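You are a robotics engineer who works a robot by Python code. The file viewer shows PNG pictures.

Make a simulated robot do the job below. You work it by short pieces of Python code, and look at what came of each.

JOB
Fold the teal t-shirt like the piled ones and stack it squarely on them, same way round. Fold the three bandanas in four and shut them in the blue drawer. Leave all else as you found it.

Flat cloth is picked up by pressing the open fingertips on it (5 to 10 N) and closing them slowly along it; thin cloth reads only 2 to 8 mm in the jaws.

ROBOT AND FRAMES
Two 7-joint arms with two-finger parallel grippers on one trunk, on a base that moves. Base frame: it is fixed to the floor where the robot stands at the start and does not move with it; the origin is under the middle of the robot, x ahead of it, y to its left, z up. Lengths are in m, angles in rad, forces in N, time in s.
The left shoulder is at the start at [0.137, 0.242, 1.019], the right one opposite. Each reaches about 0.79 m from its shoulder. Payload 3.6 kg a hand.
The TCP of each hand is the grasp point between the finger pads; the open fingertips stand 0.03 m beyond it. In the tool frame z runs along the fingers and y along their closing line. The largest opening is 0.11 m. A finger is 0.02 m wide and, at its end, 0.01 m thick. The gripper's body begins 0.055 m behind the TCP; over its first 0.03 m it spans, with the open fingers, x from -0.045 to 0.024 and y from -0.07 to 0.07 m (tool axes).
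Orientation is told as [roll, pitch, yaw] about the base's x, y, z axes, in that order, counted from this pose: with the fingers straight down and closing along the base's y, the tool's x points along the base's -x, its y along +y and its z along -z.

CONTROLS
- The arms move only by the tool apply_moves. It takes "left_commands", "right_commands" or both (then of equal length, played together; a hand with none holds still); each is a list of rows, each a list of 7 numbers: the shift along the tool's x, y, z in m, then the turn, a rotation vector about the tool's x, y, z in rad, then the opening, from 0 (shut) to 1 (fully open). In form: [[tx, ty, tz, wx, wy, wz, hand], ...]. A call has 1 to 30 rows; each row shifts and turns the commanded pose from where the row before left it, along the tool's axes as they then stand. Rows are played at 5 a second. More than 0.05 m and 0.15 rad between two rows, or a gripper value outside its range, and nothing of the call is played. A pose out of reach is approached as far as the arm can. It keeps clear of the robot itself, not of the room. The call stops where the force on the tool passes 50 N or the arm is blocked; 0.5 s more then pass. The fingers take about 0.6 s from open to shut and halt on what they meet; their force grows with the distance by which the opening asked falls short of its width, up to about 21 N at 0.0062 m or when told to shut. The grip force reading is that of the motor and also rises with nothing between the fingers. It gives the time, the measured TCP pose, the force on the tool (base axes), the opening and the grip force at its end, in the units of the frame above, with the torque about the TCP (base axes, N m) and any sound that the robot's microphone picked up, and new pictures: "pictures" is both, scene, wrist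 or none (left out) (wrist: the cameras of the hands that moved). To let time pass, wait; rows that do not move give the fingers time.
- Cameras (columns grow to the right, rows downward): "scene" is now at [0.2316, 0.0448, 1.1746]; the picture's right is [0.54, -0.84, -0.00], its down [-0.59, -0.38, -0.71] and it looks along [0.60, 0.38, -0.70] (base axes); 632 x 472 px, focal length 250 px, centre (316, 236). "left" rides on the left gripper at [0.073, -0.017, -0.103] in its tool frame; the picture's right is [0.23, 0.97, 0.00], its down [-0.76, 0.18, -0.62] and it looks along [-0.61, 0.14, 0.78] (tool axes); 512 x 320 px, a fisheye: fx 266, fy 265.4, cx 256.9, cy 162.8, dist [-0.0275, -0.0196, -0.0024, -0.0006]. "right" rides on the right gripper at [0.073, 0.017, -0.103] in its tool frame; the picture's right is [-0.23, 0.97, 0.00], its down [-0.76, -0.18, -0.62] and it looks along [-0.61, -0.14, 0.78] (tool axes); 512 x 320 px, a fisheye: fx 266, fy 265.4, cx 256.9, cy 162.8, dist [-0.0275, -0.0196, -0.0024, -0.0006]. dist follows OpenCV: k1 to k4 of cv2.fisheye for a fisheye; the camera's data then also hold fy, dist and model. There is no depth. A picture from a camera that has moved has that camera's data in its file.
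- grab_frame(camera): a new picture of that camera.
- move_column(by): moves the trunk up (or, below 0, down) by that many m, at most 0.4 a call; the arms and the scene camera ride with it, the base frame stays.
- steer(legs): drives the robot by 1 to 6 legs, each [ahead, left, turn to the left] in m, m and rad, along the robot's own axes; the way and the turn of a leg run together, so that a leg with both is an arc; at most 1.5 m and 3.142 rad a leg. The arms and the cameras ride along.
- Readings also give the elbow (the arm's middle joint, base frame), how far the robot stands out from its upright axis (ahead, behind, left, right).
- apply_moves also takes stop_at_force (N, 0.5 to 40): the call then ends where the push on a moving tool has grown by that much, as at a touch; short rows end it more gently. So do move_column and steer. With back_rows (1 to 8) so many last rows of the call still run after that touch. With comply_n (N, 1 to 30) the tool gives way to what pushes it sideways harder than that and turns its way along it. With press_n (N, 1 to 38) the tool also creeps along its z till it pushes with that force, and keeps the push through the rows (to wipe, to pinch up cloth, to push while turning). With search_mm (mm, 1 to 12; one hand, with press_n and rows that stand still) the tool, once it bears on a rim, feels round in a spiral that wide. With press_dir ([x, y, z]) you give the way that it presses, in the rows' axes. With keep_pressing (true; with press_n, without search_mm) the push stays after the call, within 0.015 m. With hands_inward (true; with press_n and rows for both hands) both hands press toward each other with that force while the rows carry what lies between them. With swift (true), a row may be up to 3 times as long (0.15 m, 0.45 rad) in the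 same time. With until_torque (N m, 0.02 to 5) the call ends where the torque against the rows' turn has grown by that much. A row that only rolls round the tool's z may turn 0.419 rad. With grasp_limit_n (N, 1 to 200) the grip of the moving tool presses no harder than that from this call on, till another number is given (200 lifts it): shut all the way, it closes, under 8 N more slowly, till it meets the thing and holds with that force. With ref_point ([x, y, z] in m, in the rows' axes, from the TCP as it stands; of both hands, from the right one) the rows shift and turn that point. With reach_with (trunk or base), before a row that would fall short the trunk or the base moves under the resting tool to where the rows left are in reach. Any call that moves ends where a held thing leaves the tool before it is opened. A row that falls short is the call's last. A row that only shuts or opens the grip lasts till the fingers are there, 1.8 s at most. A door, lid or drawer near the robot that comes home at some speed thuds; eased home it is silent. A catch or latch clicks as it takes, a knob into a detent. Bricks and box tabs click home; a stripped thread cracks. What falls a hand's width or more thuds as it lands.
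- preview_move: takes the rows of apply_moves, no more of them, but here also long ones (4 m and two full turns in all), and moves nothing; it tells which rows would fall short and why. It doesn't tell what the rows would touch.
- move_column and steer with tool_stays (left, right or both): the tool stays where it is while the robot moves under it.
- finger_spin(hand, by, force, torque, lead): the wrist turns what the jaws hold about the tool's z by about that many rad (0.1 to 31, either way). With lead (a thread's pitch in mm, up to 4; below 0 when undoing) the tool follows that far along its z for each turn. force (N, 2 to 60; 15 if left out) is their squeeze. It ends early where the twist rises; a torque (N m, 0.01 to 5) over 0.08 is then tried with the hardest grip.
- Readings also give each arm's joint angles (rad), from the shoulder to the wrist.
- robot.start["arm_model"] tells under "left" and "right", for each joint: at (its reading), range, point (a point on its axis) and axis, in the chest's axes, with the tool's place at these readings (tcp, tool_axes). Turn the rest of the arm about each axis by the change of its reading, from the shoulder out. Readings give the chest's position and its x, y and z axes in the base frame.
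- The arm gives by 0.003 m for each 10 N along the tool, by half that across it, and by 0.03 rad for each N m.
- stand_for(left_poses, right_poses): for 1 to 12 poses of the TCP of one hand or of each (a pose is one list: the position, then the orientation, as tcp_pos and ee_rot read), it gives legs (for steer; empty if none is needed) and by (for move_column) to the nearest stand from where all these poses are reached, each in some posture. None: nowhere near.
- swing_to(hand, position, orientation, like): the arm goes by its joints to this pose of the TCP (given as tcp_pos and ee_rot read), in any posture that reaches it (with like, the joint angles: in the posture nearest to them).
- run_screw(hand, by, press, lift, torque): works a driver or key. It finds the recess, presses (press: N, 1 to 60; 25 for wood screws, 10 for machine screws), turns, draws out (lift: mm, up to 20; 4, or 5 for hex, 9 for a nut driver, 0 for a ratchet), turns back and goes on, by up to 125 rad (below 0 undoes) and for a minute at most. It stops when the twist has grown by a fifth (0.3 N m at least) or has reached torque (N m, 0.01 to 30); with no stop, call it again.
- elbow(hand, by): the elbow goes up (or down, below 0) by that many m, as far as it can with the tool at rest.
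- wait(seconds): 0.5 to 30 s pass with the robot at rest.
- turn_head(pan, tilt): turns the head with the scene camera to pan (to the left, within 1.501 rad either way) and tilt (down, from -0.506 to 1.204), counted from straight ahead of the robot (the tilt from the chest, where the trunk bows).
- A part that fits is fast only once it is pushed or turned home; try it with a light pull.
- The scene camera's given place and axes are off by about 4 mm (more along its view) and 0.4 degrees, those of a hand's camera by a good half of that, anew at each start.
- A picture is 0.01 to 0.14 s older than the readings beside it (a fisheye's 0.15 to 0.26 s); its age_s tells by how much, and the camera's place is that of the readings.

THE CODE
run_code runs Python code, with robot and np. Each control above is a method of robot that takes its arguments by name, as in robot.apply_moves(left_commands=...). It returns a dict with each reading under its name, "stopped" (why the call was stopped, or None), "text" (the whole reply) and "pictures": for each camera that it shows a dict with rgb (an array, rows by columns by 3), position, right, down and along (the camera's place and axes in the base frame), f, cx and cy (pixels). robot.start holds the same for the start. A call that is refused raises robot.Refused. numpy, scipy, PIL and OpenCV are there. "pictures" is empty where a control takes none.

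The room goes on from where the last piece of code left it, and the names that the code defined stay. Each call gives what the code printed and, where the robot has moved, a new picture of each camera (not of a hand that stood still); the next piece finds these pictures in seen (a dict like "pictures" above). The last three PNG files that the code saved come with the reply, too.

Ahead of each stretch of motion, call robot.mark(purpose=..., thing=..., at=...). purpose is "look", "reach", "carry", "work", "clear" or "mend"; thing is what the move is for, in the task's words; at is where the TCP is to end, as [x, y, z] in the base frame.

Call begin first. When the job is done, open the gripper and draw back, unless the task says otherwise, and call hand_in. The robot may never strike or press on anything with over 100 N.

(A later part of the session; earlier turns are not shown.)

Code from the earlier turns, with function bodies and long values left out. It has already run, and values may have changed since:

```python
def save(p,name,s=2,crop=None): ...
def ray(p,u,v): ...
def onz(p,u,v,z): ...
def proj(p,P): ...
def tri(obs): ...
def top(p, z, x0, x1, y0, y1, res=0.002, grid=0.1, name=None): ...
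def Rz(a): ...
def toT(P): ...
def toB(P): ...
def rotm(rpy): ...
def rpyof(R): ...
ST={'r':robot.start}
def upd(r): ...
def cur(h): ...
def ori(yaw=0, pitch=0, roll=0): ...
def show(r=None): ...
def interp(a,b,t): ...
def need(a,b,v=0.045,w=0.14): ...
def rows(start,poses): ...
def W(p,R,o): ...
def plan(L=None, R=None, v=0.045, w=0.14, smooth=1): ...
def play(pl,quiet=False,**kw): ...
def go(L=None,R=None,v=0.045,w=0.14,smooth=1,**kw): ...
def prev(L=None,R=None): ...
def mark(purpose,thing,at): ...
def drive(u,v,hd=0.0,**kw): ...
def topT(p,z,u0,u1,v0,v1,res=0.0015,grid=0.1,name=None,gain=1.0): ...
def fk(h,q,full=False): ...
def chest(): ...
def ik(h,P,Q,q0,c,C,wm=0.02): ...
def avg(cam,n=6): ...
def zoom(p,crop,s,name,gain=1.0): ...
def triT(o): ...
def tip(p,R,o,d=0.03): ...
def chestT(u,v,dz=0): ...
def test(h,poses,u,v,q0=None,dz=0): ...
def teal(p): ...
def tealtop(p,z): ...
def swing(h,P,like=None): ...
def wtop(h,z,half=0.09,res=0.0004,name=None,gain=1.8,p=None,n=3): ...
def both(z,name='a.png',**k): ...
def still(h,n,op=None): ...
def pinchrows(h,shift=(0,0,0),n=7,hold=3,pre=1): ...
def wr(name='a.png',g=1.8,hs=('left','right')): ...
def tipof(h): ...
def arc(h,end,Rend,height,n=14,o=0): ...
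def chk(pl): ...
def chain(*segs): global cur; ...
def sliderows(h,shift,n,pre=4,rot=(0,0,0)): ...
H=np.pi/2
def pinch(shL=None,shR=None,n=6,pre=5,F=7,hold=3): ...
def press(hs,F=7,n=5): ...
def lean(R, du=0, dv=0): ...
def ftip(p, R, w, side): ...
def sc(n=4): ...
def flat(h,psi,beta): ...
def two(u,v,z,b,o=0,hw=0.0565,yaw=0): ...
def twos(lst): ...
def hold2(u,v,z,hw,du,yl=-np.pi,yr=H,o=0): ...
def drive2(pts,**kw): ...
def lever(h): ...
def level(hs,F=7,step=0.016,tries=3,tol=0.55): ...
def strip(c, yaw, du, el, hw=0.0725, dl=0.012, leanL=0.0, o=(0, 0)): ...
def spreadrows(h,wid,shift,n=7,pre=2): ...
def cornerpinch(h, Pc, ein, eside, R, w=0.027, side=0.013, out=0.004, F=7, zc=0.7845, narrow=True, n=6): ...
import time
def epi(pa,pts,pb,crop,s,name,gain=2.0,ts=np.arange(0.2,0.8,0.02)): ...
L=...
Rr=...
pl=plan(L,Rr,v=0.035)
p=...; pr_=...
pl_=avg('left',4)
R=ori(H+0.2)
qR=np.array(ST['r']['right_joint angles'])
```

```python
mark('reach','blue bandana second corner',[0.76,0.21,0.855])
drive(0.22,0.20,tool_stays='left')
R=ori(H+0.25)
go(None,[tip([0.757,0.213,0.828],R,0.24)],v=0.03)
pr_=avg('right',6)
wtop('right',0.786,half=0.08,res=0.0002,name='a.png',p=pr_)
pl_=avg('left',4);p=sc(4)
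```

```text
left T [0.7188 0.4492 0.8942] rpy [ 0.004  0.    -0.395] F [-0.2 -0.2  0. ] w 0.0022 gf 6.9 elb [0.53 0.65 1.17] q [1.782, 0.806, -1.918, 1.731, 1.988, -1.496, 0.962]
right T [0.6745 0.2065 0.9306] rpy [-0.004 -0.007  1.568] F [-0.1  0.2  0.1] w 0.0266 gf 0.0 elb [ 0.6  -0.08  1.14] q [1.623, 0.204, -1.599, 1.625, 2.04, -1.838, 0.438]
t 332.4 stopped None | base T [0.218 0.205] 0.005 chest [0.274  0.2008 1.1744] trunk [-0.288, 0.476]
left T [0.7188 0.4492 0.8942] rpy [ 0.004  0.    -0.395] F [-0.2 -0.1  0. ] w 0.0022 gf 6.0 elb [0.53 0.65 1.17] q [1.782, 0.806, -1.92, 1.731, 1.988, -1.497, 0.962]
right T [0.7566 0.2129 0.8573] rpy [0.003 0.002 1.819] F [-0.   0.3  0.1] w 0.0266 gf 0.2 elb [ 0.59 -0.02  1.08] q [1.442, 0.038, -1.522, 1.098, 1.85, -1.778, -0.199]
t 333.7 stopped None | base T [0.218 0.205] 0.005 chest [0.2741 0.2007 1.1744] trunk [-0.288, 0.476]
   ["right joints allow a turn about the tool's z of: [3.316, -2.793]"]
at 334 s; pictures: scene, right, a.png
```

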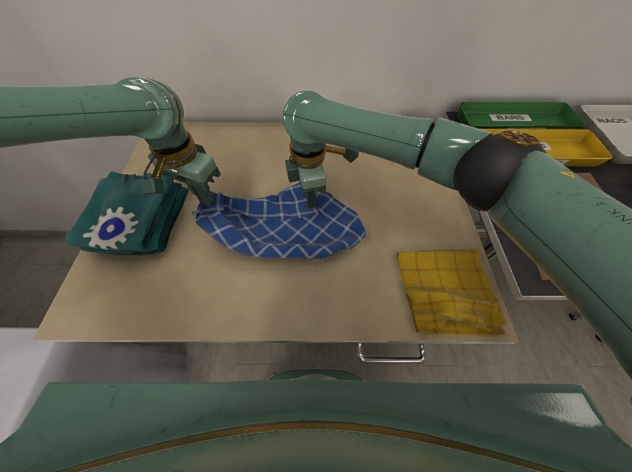

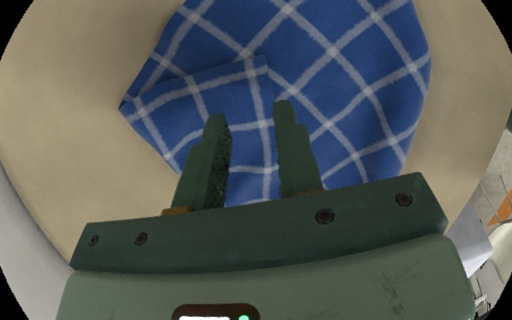

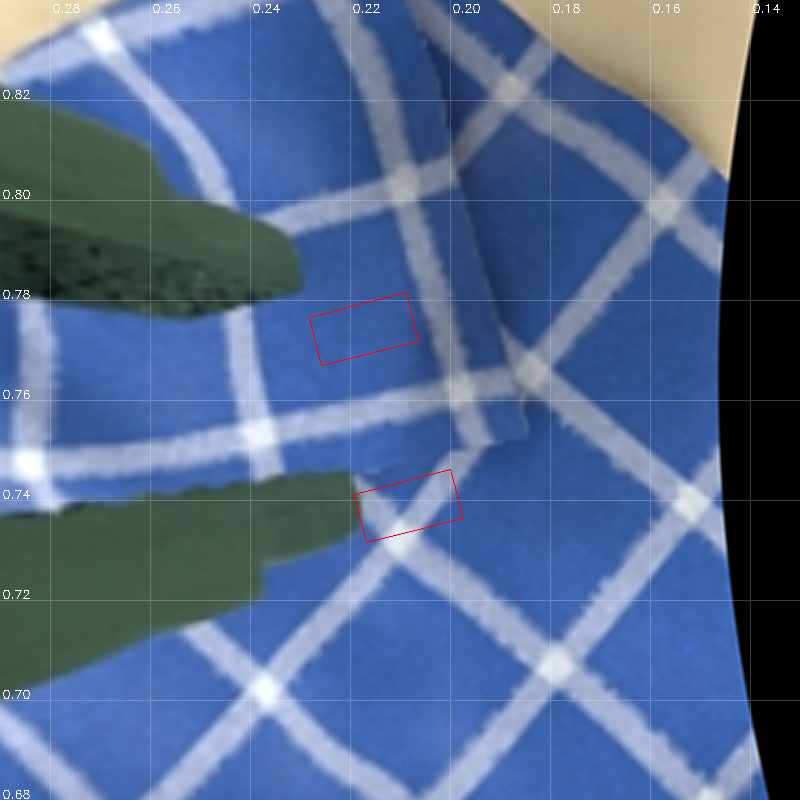

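```python
mark('reach','blue bandana second corner',[0.775,0.205,0.812])
cornerpinch('right',(0.7527,0.186),(0.969,0.247,0),(-0.247,0.969,0),ori(H+0.25),w=0.024,side=0.014,out=0.007,F=7,zc=0.785,narrow=False)
mark('work','blue bandana',[0.775,0.205,0.85])
go(None,[tip(tipof('right')+[0,0,0.04],cur('right')[1],0)],v=0.02)
wr('a.png');p=sc(3);zoom(p,(170,130,400,290),5,'b.png',1.7)
```

```text
{'right': (array([0.7733, 0.2058, 0.7809]), 8.9)}
levers {'right': 0.27}
left T [0.7182 0.4491 0.8945] rpy [ 0.004  0.    -0.395] F [-0.4 -0.1  0. ] w 0.0022 gf 6.1 elb [0.53 0.65 1.17] q [1.782, 0.806, -1.92, 1.731, 1.988, -1.496, 0.962]
right T [0.7798 0.208  0.811 ] rpy [ 0.    -0.002  1.823] F [-1.1 -0.4  6.1] w 0.0 gf 1.2 elb [0.58 0.   1.06] q [1.363, -0.049, -1.501, 0.834, 1.742, -1.665, -0.417]
t 338.1 stopped None | base T [0.218 0.205] 0.005 chest [0.2733 0.2007 1.1743] trunk [-0.288, 0.476]
   ["right joints allow a turn about the tool's z of: [3.491, -2.443]"]
left T [0.7188 0.4493 0.8942] rpy [ 0.004  0.    -0.395] F [-0.2  0.2  0.2] w 0.0022 gf 5.9 elb [0.53 0.65 1.17] q [1.782, 0.806, -1.92, 1.731, 1.988, -1.497, 0.962]
right T [0.7798 0.2074 0.8488] rpy [ 0.    -0.002  1.823] F [-0.   0.3 -0.1] w 0.0 gf 0.1 elb [ 0.59 -0.01  1.08] q [1.421, -0.005, -1.478, 0.944, 1.81, -1.759, -0.325]
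t 339.3 stopped None | base T [0.218 0.205] 0.005 chest [0.274  0.2009 1.1741] trunk [-0.288, 0.476]
   ["right joints allow a turn about the tool's z of: [3.665, -2.618]"]
at 339 s; pictures: scene, right, a.png, b.png
```

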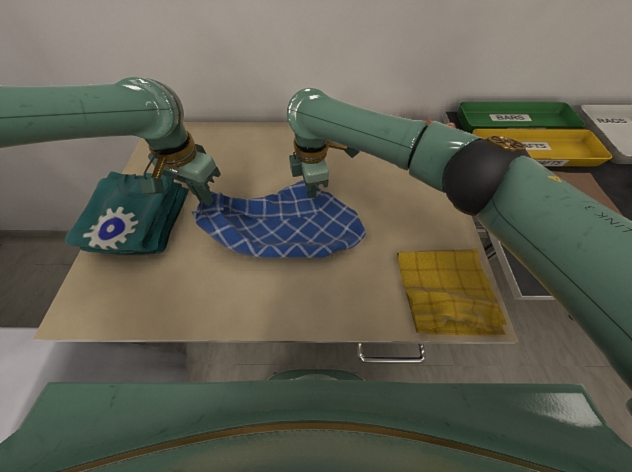

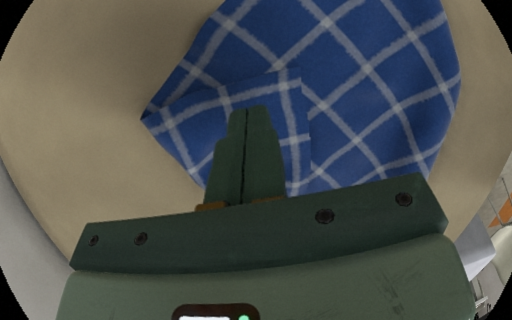

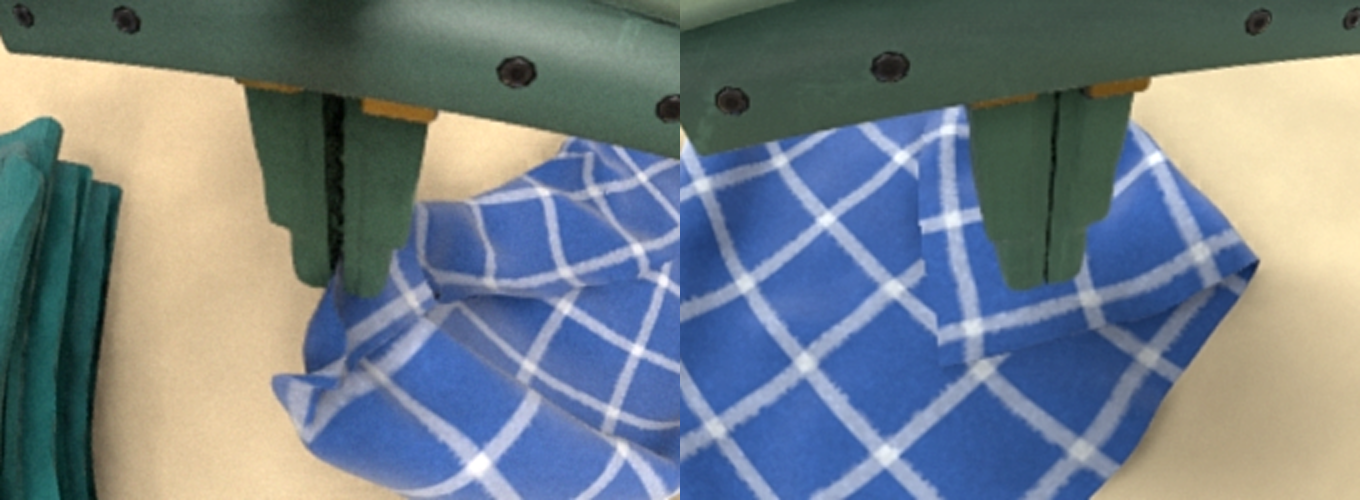

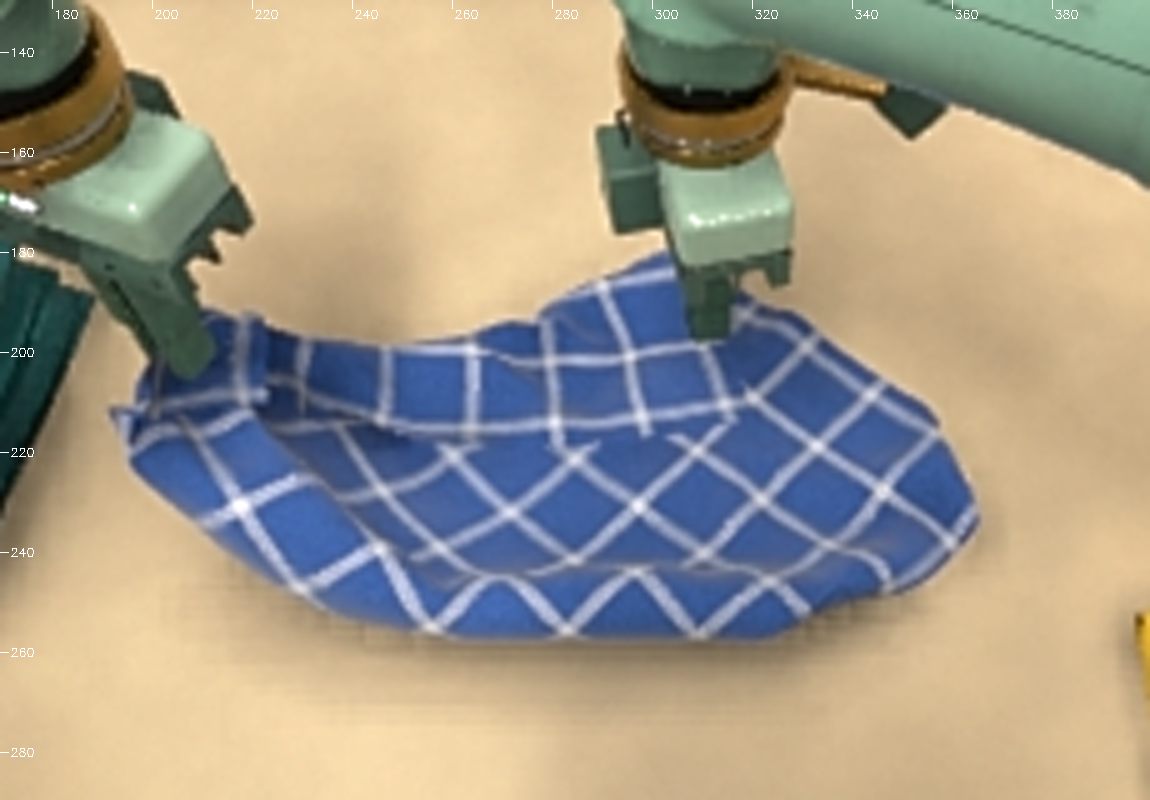

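```python
wtop('right',0.782,half=0.06,res=0.0002,name='c.png')
mark('mend','blue bandana second corner',[0.778,0.206,0.812])
R=ori(H+0.25);ein=np.array([0.969,0.247,0]);es=np.array([-0.247,0.969,0]);w=0.035
f=np.array([0.7527,0.186,0])+ein*0.007+es*0.014
go(None,[ftip(f+[0,0,0.808],R,w,-ein)],v=0.006,quiet=True)
wtop('right',0.782,half=0.06,res=0.0002,name='a.png')
```

```text
at 340 s; pictures: scene, right, c.png, a.png
```

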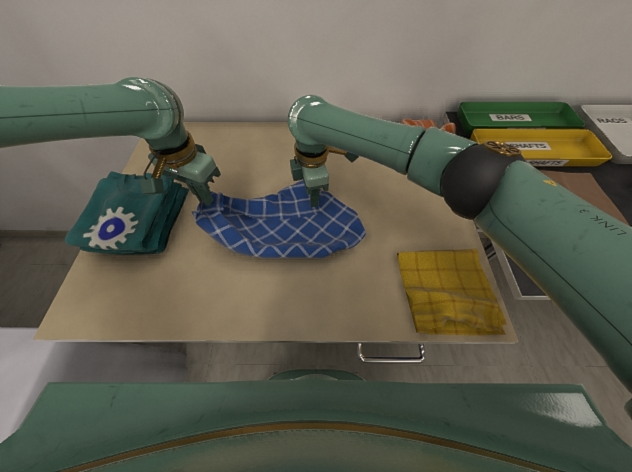

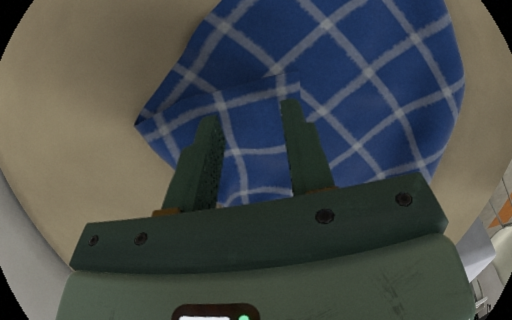

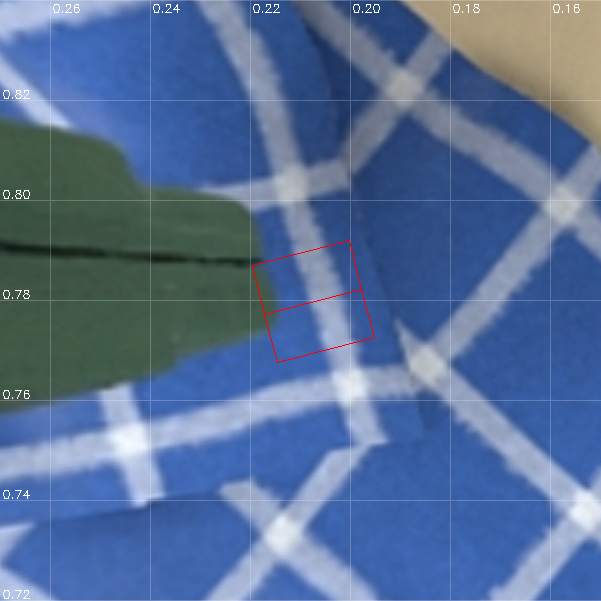

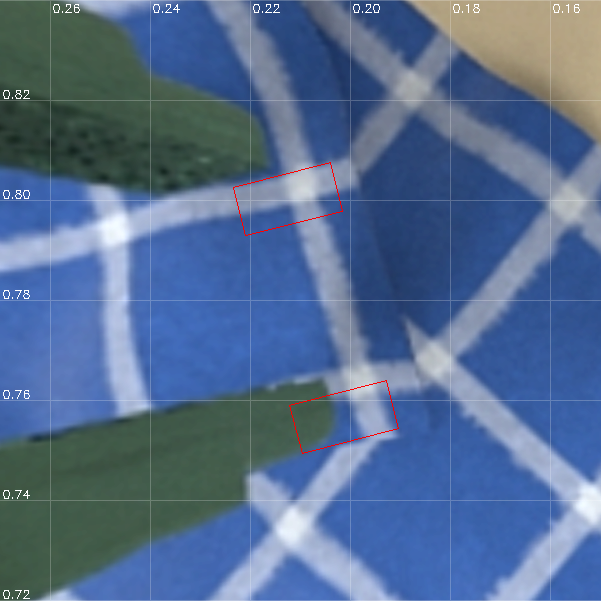

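```python
go(None,[ftip(f+ein*0.001+[0,0,0.7845],R,w,-ein)],v=0.012,quiet=True)
r=press(['right'],8,4)
if r['right_force'][2]<3: r=press(['right'],8,4)
level(['right'],8,0.012,tol=0.4)
pinch(None,tuple(ein*w*0.15),n=9,pre=0,F=8)
if ST['r']['right_width']>0.001:
    mark('work','blue bandana',[0.78,0.205,0.85])
    go(None,[tip(tipof('right')+[0,0,0.04],cur('right')[1],0)],v=0.02)
wr('a.png');p=sc(3);zoom(p,(170,130,400,290),5,'b.png',1.7)
```

```text
{'right': (array([0.779 , 0.2075, 0.7808]), 8.0)}
levers {'right': 0.69}
levers {'right': -0.16}
left T [0.7179 0.4491 0.8946] rpy [ 0.004  0.    -0.395] F [ 0.   0.2 -0.2] w 0.0022 gf 6.5 elb [0.53 0.65 1.17] q [1.782, 0.806, -1.92, 1.731, 1.988, -1.496, 0.962]
right T [0.7841 0.2093 0.8109] rpy [0.007 0.    1.819] F [-1.2 -0.9  8.3] w 0.002 gf 20.8 elb [0.58 0.01 1.06] q [1.358, -0.079, -1.475, 0.775, 1.731, -1.677, -0.445]
t 347.4 stopped None | base T [0.218 0.205] 0.005 chest [0.2734 0.2007 1.1744] trunk [-0.288, 0.476]
   ["right joints allow a turn about the tool's z of: [3.491, -2.443]"]
left T [0.7186 0.4495 0.8943] rpy [ 0.004  0.    -0.395] F [ 0.2 -0.  -0.2] w 0.0022 gf 6.0 elb [0.53 0.65 1.17] q [1.782, 0.806, -1.918, 1.731, 1.988, -1.497, 0.962]
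right T [0.7838 0.209  0.8481] rpy [ 0.007 -0.002  1.818] F [ 0.2  0.4 -0.2] w 0.002 gf 20.9 elb [ 0.59 -0.    1.08] q [1.412, -0.031, -1.45, 0.89, 1.798, -1.775, -0.347]
t 348.6 stopped None | base T [0.218 0.205] 0.005 chest [0.2742 0.2008 1.1743] trunk [-0.288, 0.476]
   ["right joints allow a turn about the tool's z of: [3.491, -2.618]"]
at 349 s; pictures: scene, right, a.png, b.png
```

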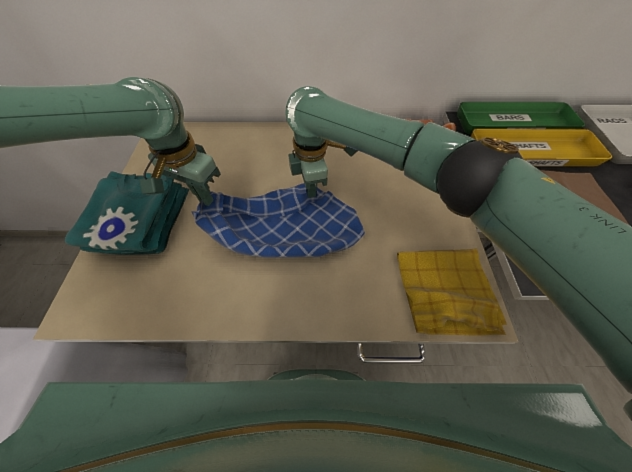

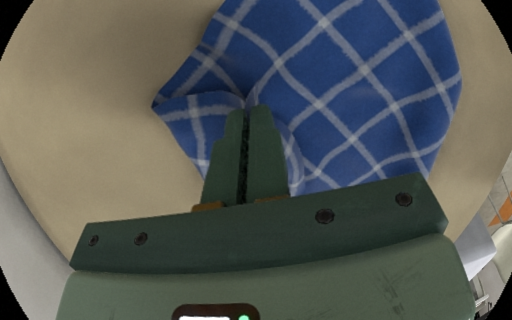

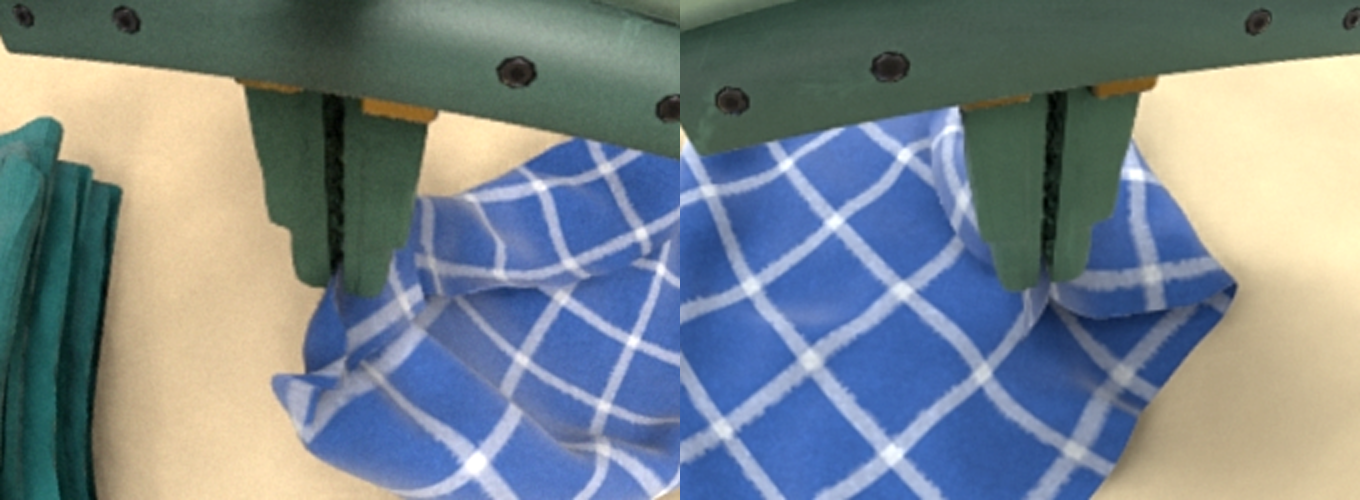

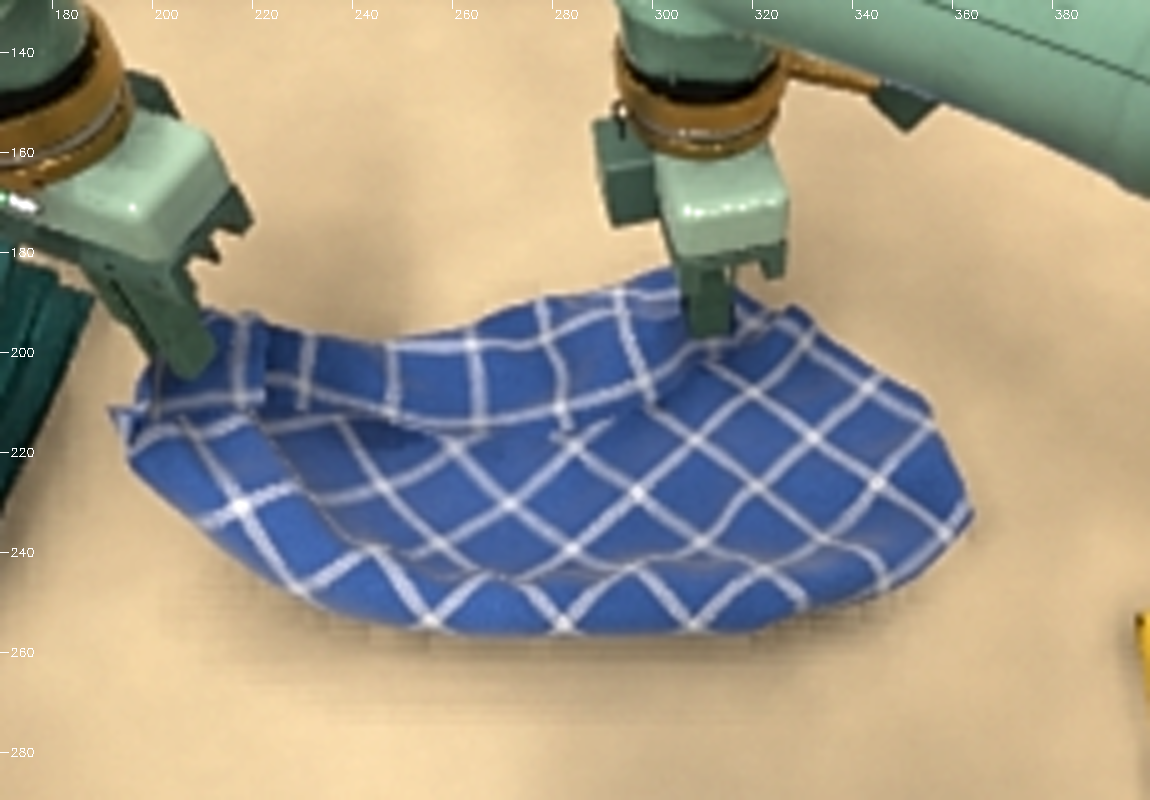

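```python
mark('work','blue bandana',[0.70,0.43,1.02])
pl=plan([tip([0.70,0.435,0.99],ori(-2.0),0)],[tip([0.70,0.18,0.99],ori(H),0)],v=0.03,w=0.145)
if chk(pl): play(pl)
p=sc(2);zoom(p,(130,60,430,300),4,'b.png',1.7);wr('a.png')
```

```text
every row is in reach
left T [0.7002 0.4352 1.0203] rpy [ 0.004 -0.002 -1.998] F [ 0.4  0.1 -0.2] w 0.0022 gf 5.9 elb [0.52 0.66 1.2 ] q [1.88, 0.859, -1.641, 1.85, 2.3, -1.927, -0.386]
right T [0.7002 0.18   1.0203] rpy [0.005 0.002 1.575] F [ 0.2  0.4 -0.2] w 0.002 gf 21.3 elb [ 0.6  -0.09  1.19] q [1.78, 0.255, -1.511, 1.576, 2.295, -2.019, 0.424]
t 351.6 stopped None | base T [0.218 0.205] 0.005 chest [0.2743 0.2008 1.1743] trunk [-0.288, 0.476]
   ["left joints allow a turn about the tool's z of: [3.142, -3.84]", "right joints allow a turn about the tool's z of: [3.316, -3.84]"]
at 352 s; pictures: scene, right, left, b.png, a.png
```

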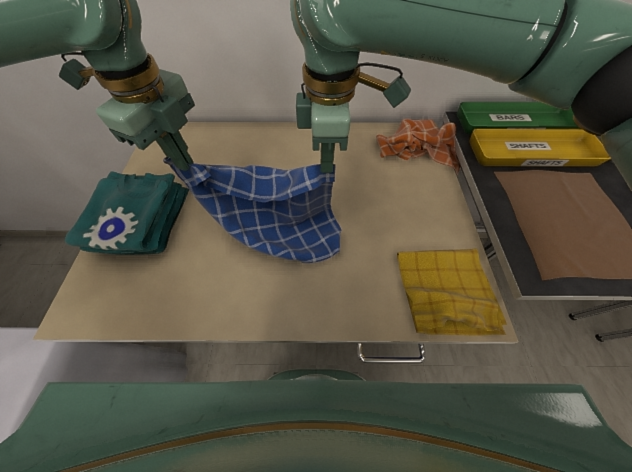

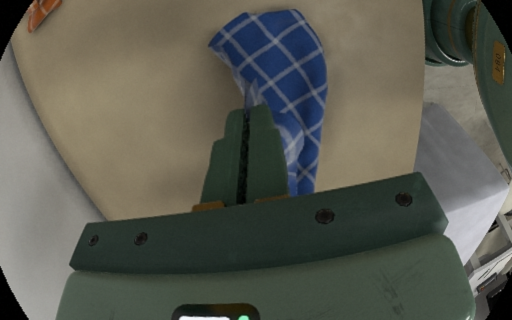

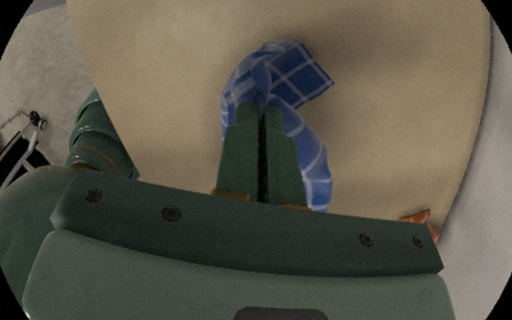

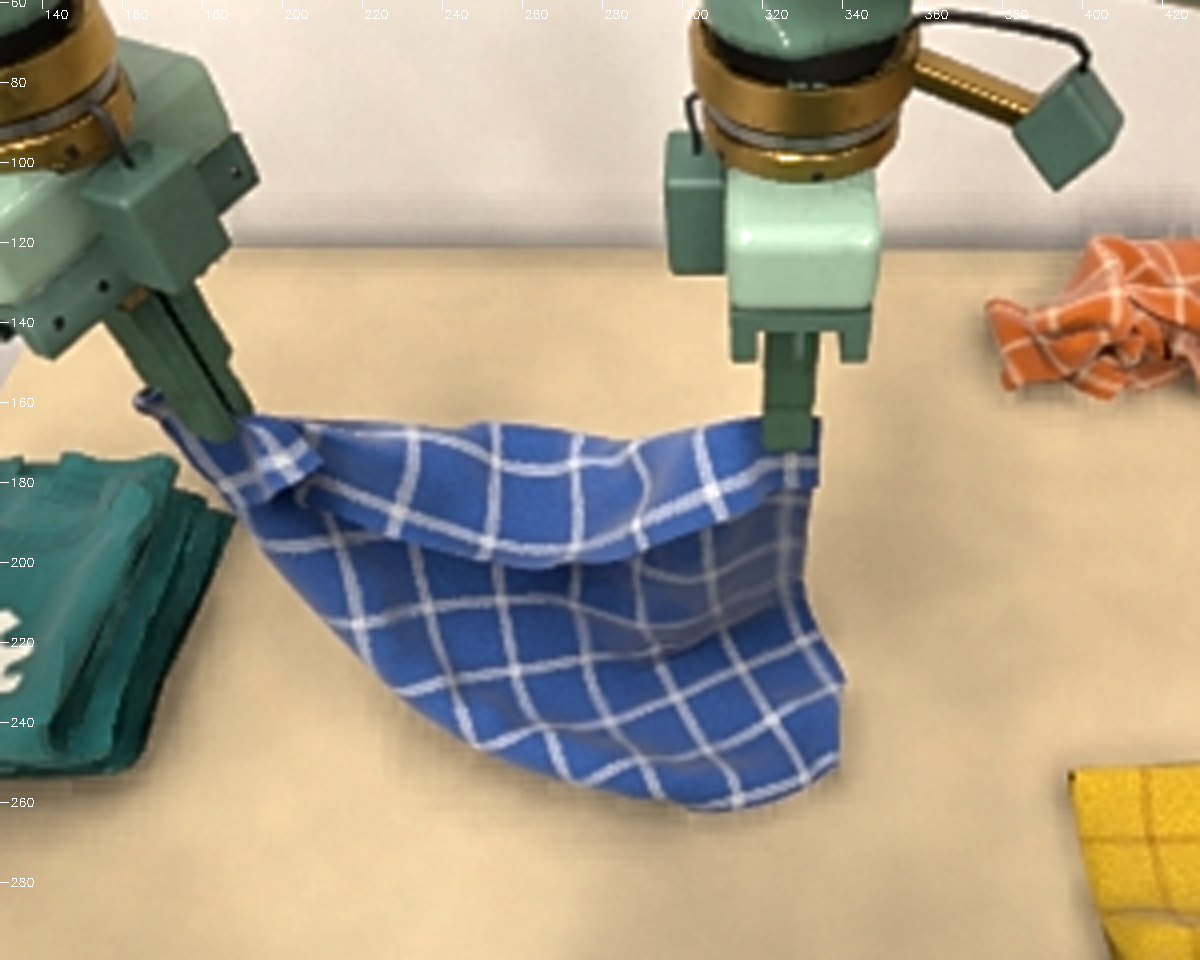

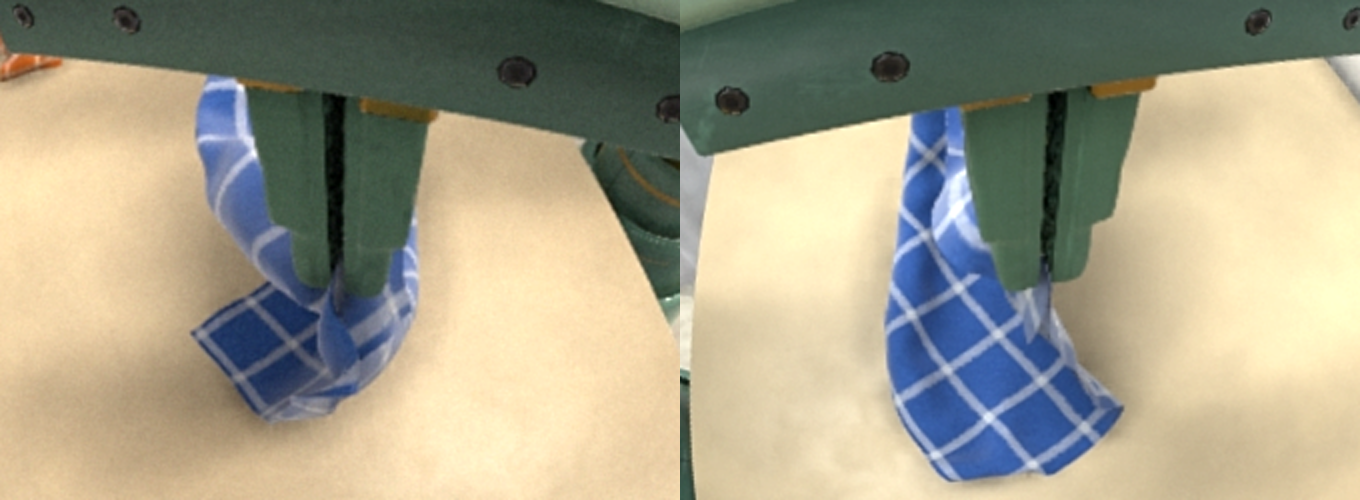

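```python
mark('work','blue bandana',[0.64,0.39,1.18])
pl=plan([tip([0.66,0.385,1.16],lean(ori(-2.15),0.25),0)],[tip([0.66,0.115,1.16],lean(ori(H),0.25),0)],v=0.04,w=0.145)
if chk(pl): play(pl)
time.sleep(1.5)
p=sc(2);zoom(p,(100,0,450,300),3,'b.png',1.7);wr('a.png')
```

```text
every row is in reach
left T [0.6532 0.3848 1.1885] rpy [ 0.204  0.135 -2.139] F [ 0.  -0.4 -0.1] w 0.0022 gf 5.7 elb [0.5  0.64 1.3 ] q [2.293, 0.784, -1.56, 1.984, 2.587, -2.093, -0.22]
right T [0.6516 0.1164 1.1888] rpy [-0.255  0.     1.57 ] F [ 0.5  0.3 -0.1] w 0.002 gf 21.0 elb [ 0.55 -0.16  1.31] q [2.206, 0.485, -1.449, 1.881, 2.564, -2.135, 0.595]
t 353.9 stopped None | base T [0.218 0.205] 0.005 chest [0.2744 0.2009 1.1742] trunk [-0.288, 0.476]
   ["left joints allow a turn about the tool's z of: [3.316, -3.84]", "right joints allow a turn about the tool's z of: [3.142, -4.014]"]
at 356 s; pictures: scene, right, left, b.png, a.png
```

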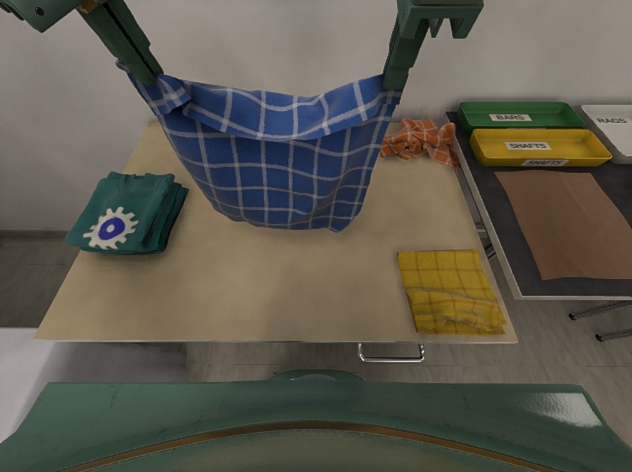

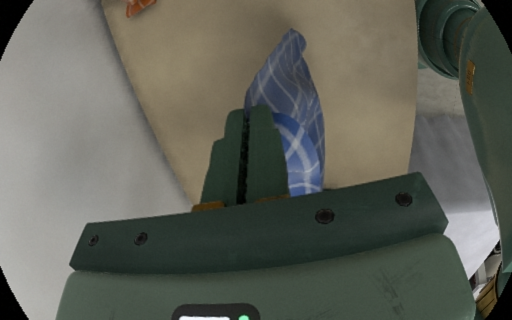

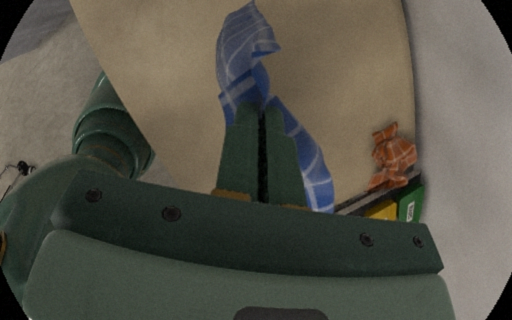

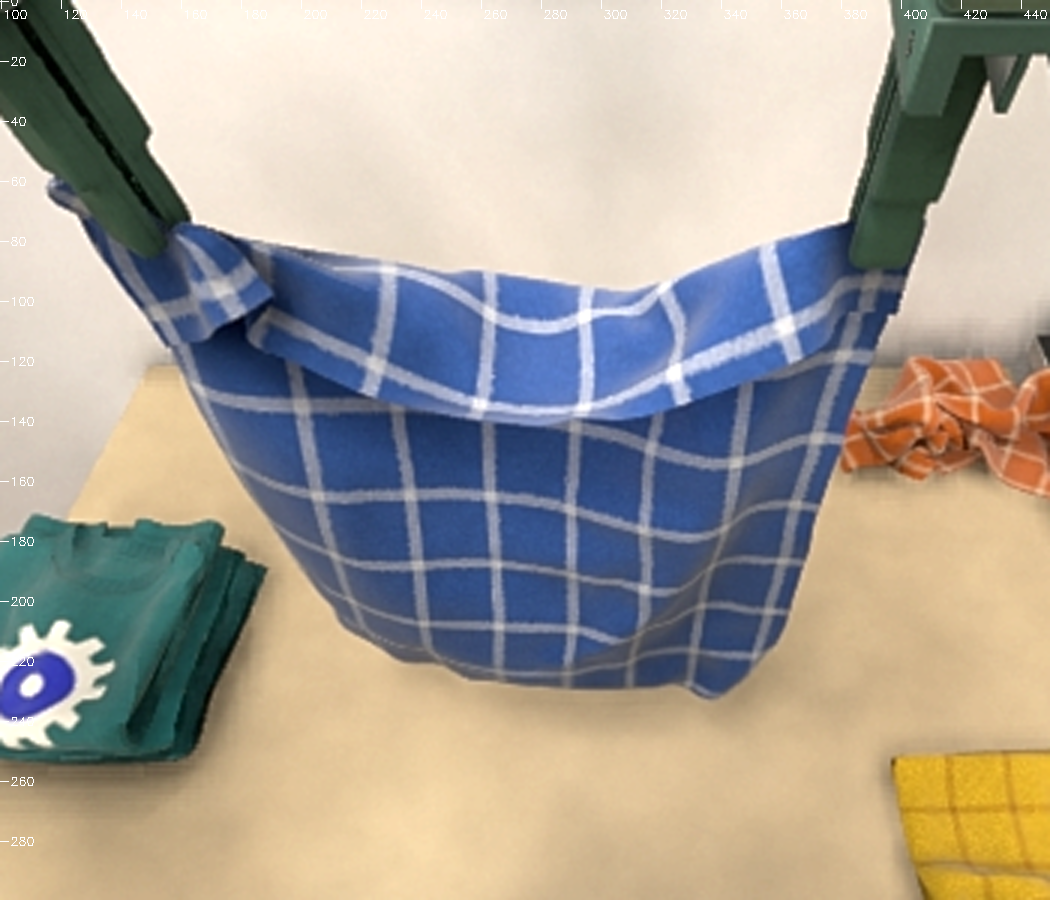

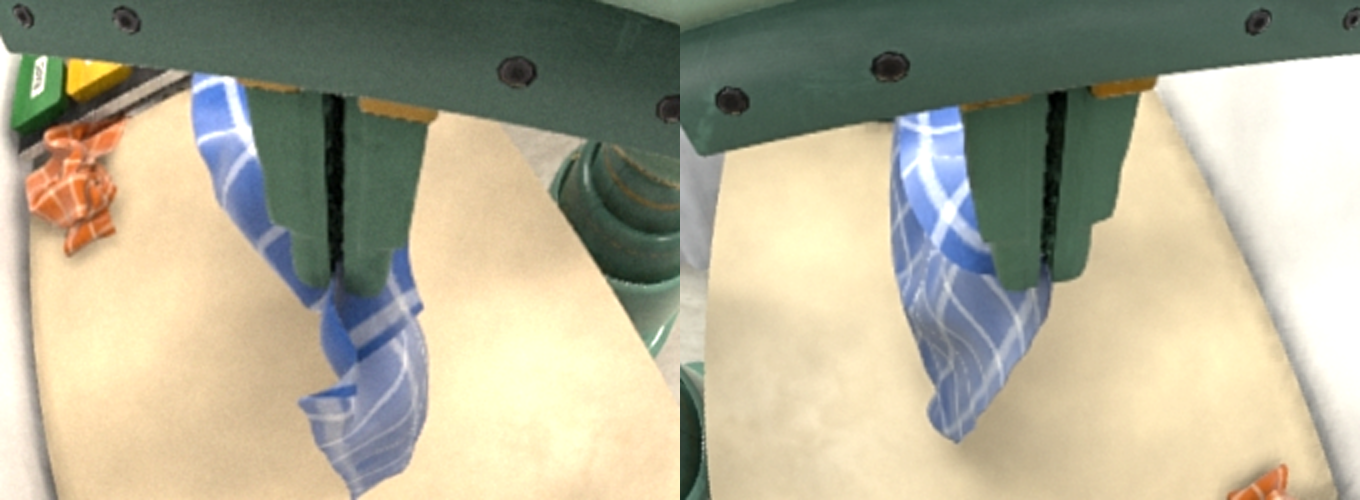

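```python
p=sc(6);zoom(p,(190,170,380,250),7,'a.png',2.0)
pr_=avg('right',6);zoom(pr_,(230,10,340,130),8,'b.png',1.8)
pl_=avg('left',6);zoom(pl_,(200,0,310,120),8,'c.png',1.8)
```

```text
at 356 s; pictures: a.png, b.png, c.png
```

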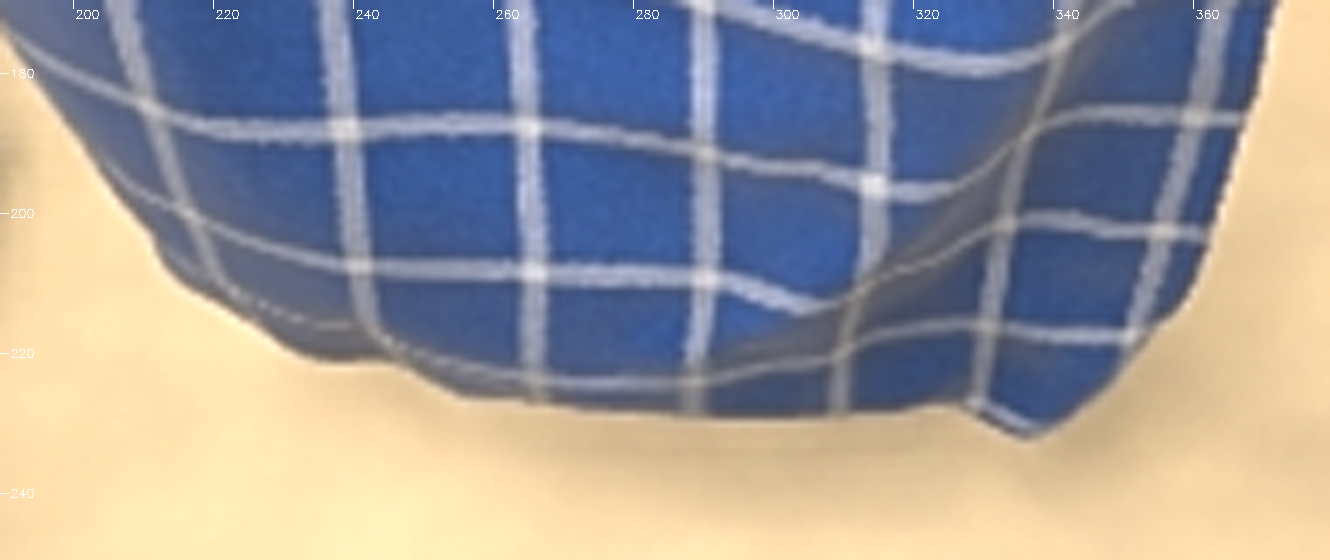

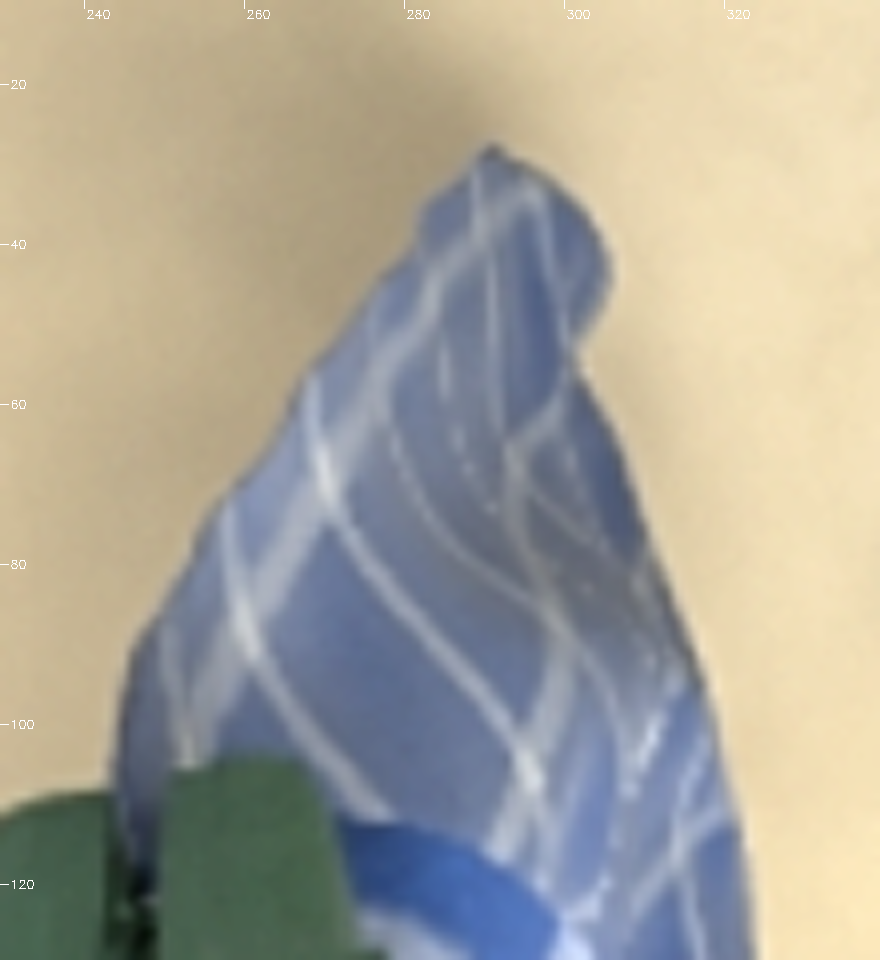

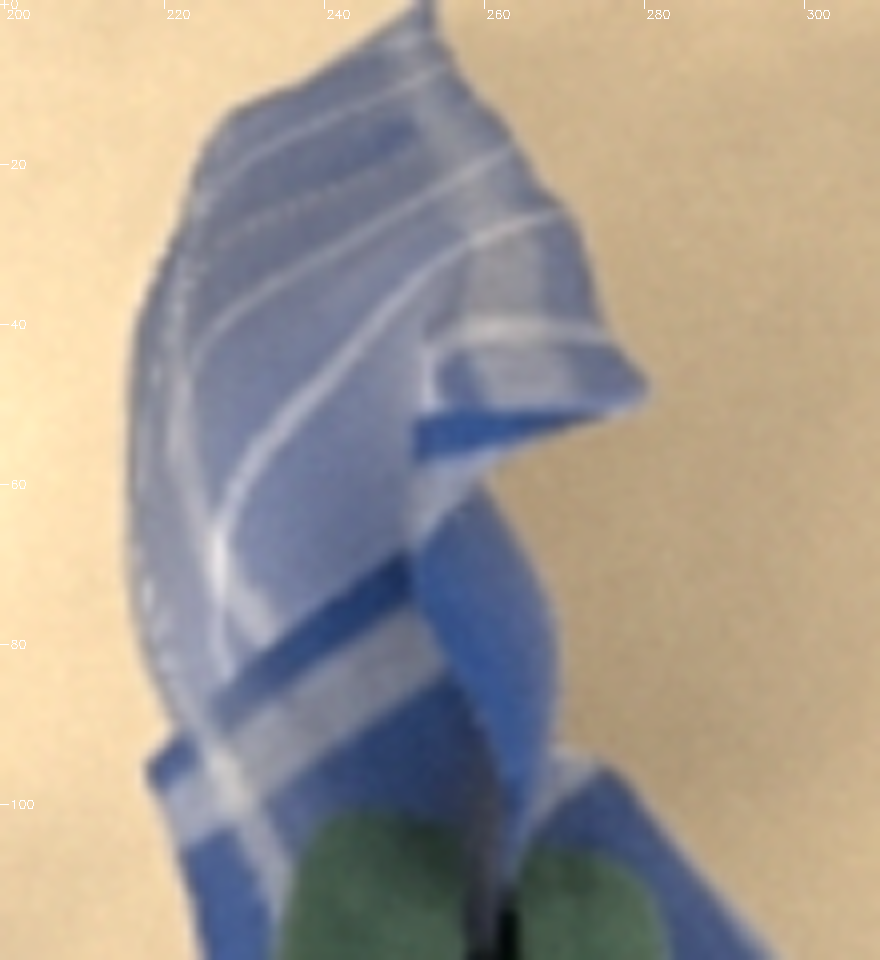

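```python
mark('carry','blue bandana',[0.41,0.43,1.05])
drive(0.06,0.255)
def holdB(u,z,du,vc=0.29,hw=0.1375,dl=0.0):
    return tip([u+dl,vc+hw,z],lean(ori(-2.2),du),0),tip([u,vc-hw,z],lean(ori(H),du),0)
a=holdB(0.40,1.11,0.0);b=holdB(0.395,1.02,0.0)
pl=plan([a[0],b[0]],[a[1],b[1]],v=0.03)
if chk(pl): play(pl)
time.sleep(1.5)
p=sc(2);zoom(p,(100,150,500,420),3,'b.png',1.7);wr('a.png')
```

```text
left T [0.4964 0.4318 1.189 ] rpy [ 0.204  0.134 -2.144] F [ 0.3  0.  -0.3] w 0.0022 gf 6.4 elb [0.34 0.69 1.3 ] q [2.295, 0.784, -1.56, 1.984, 2.588, -2.093, -0.218]
right T [0.4937 0.1635 1.1885] rpy [-0.255  0.     1.565] F [ 0.1  0.2 -0.2] w 0.002 gf 20.6 elb [ 0.39 -0.11  1.31] q [2.206, 0.485, -1.449, 1.881, 2.564, -2.135, 0.595]
t 358.1 stopped None | base T [0.0563 0.2519] -0.004 chest [0.1169 0.2503 1.1742] trunk [-0.287, 0.476]
every row is in reach
left T [0.395  0.4276 1.0501] rpy [-0.003  0.    -2.199] F [-0.1 -0.3  0.1] w 0.0022 gf 6.2 elb [0.35 0.71 1.24] q [2.061, 0.88, -1.646, 2.391, 2.445, -1.873, -0.098]
right T [0.3944 0.1532 1.0499] rpy [0.    0.    1.566] F [-0.1  0.2  0. ] w 0.002 gf 20.8 elb [ 0.4  -0.14  1.24] q [1.963, 0.571, -1.543, 2.278, 2.428, -1.895, 0.747]
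t 360.7 stopped None | base T [0.0563 0.2519] -0.004 chest [0.1161 0.2506 1.1744] trunk [-0.287, 0.476]
   ["left joints allow a turn about the tool's z of: [3.491, -3.665]", "right joints allow a turn about the tool's z of: [3.316, -4.363]"]
at 363 s; pictures: scene, right, left, b.png, a.png
```

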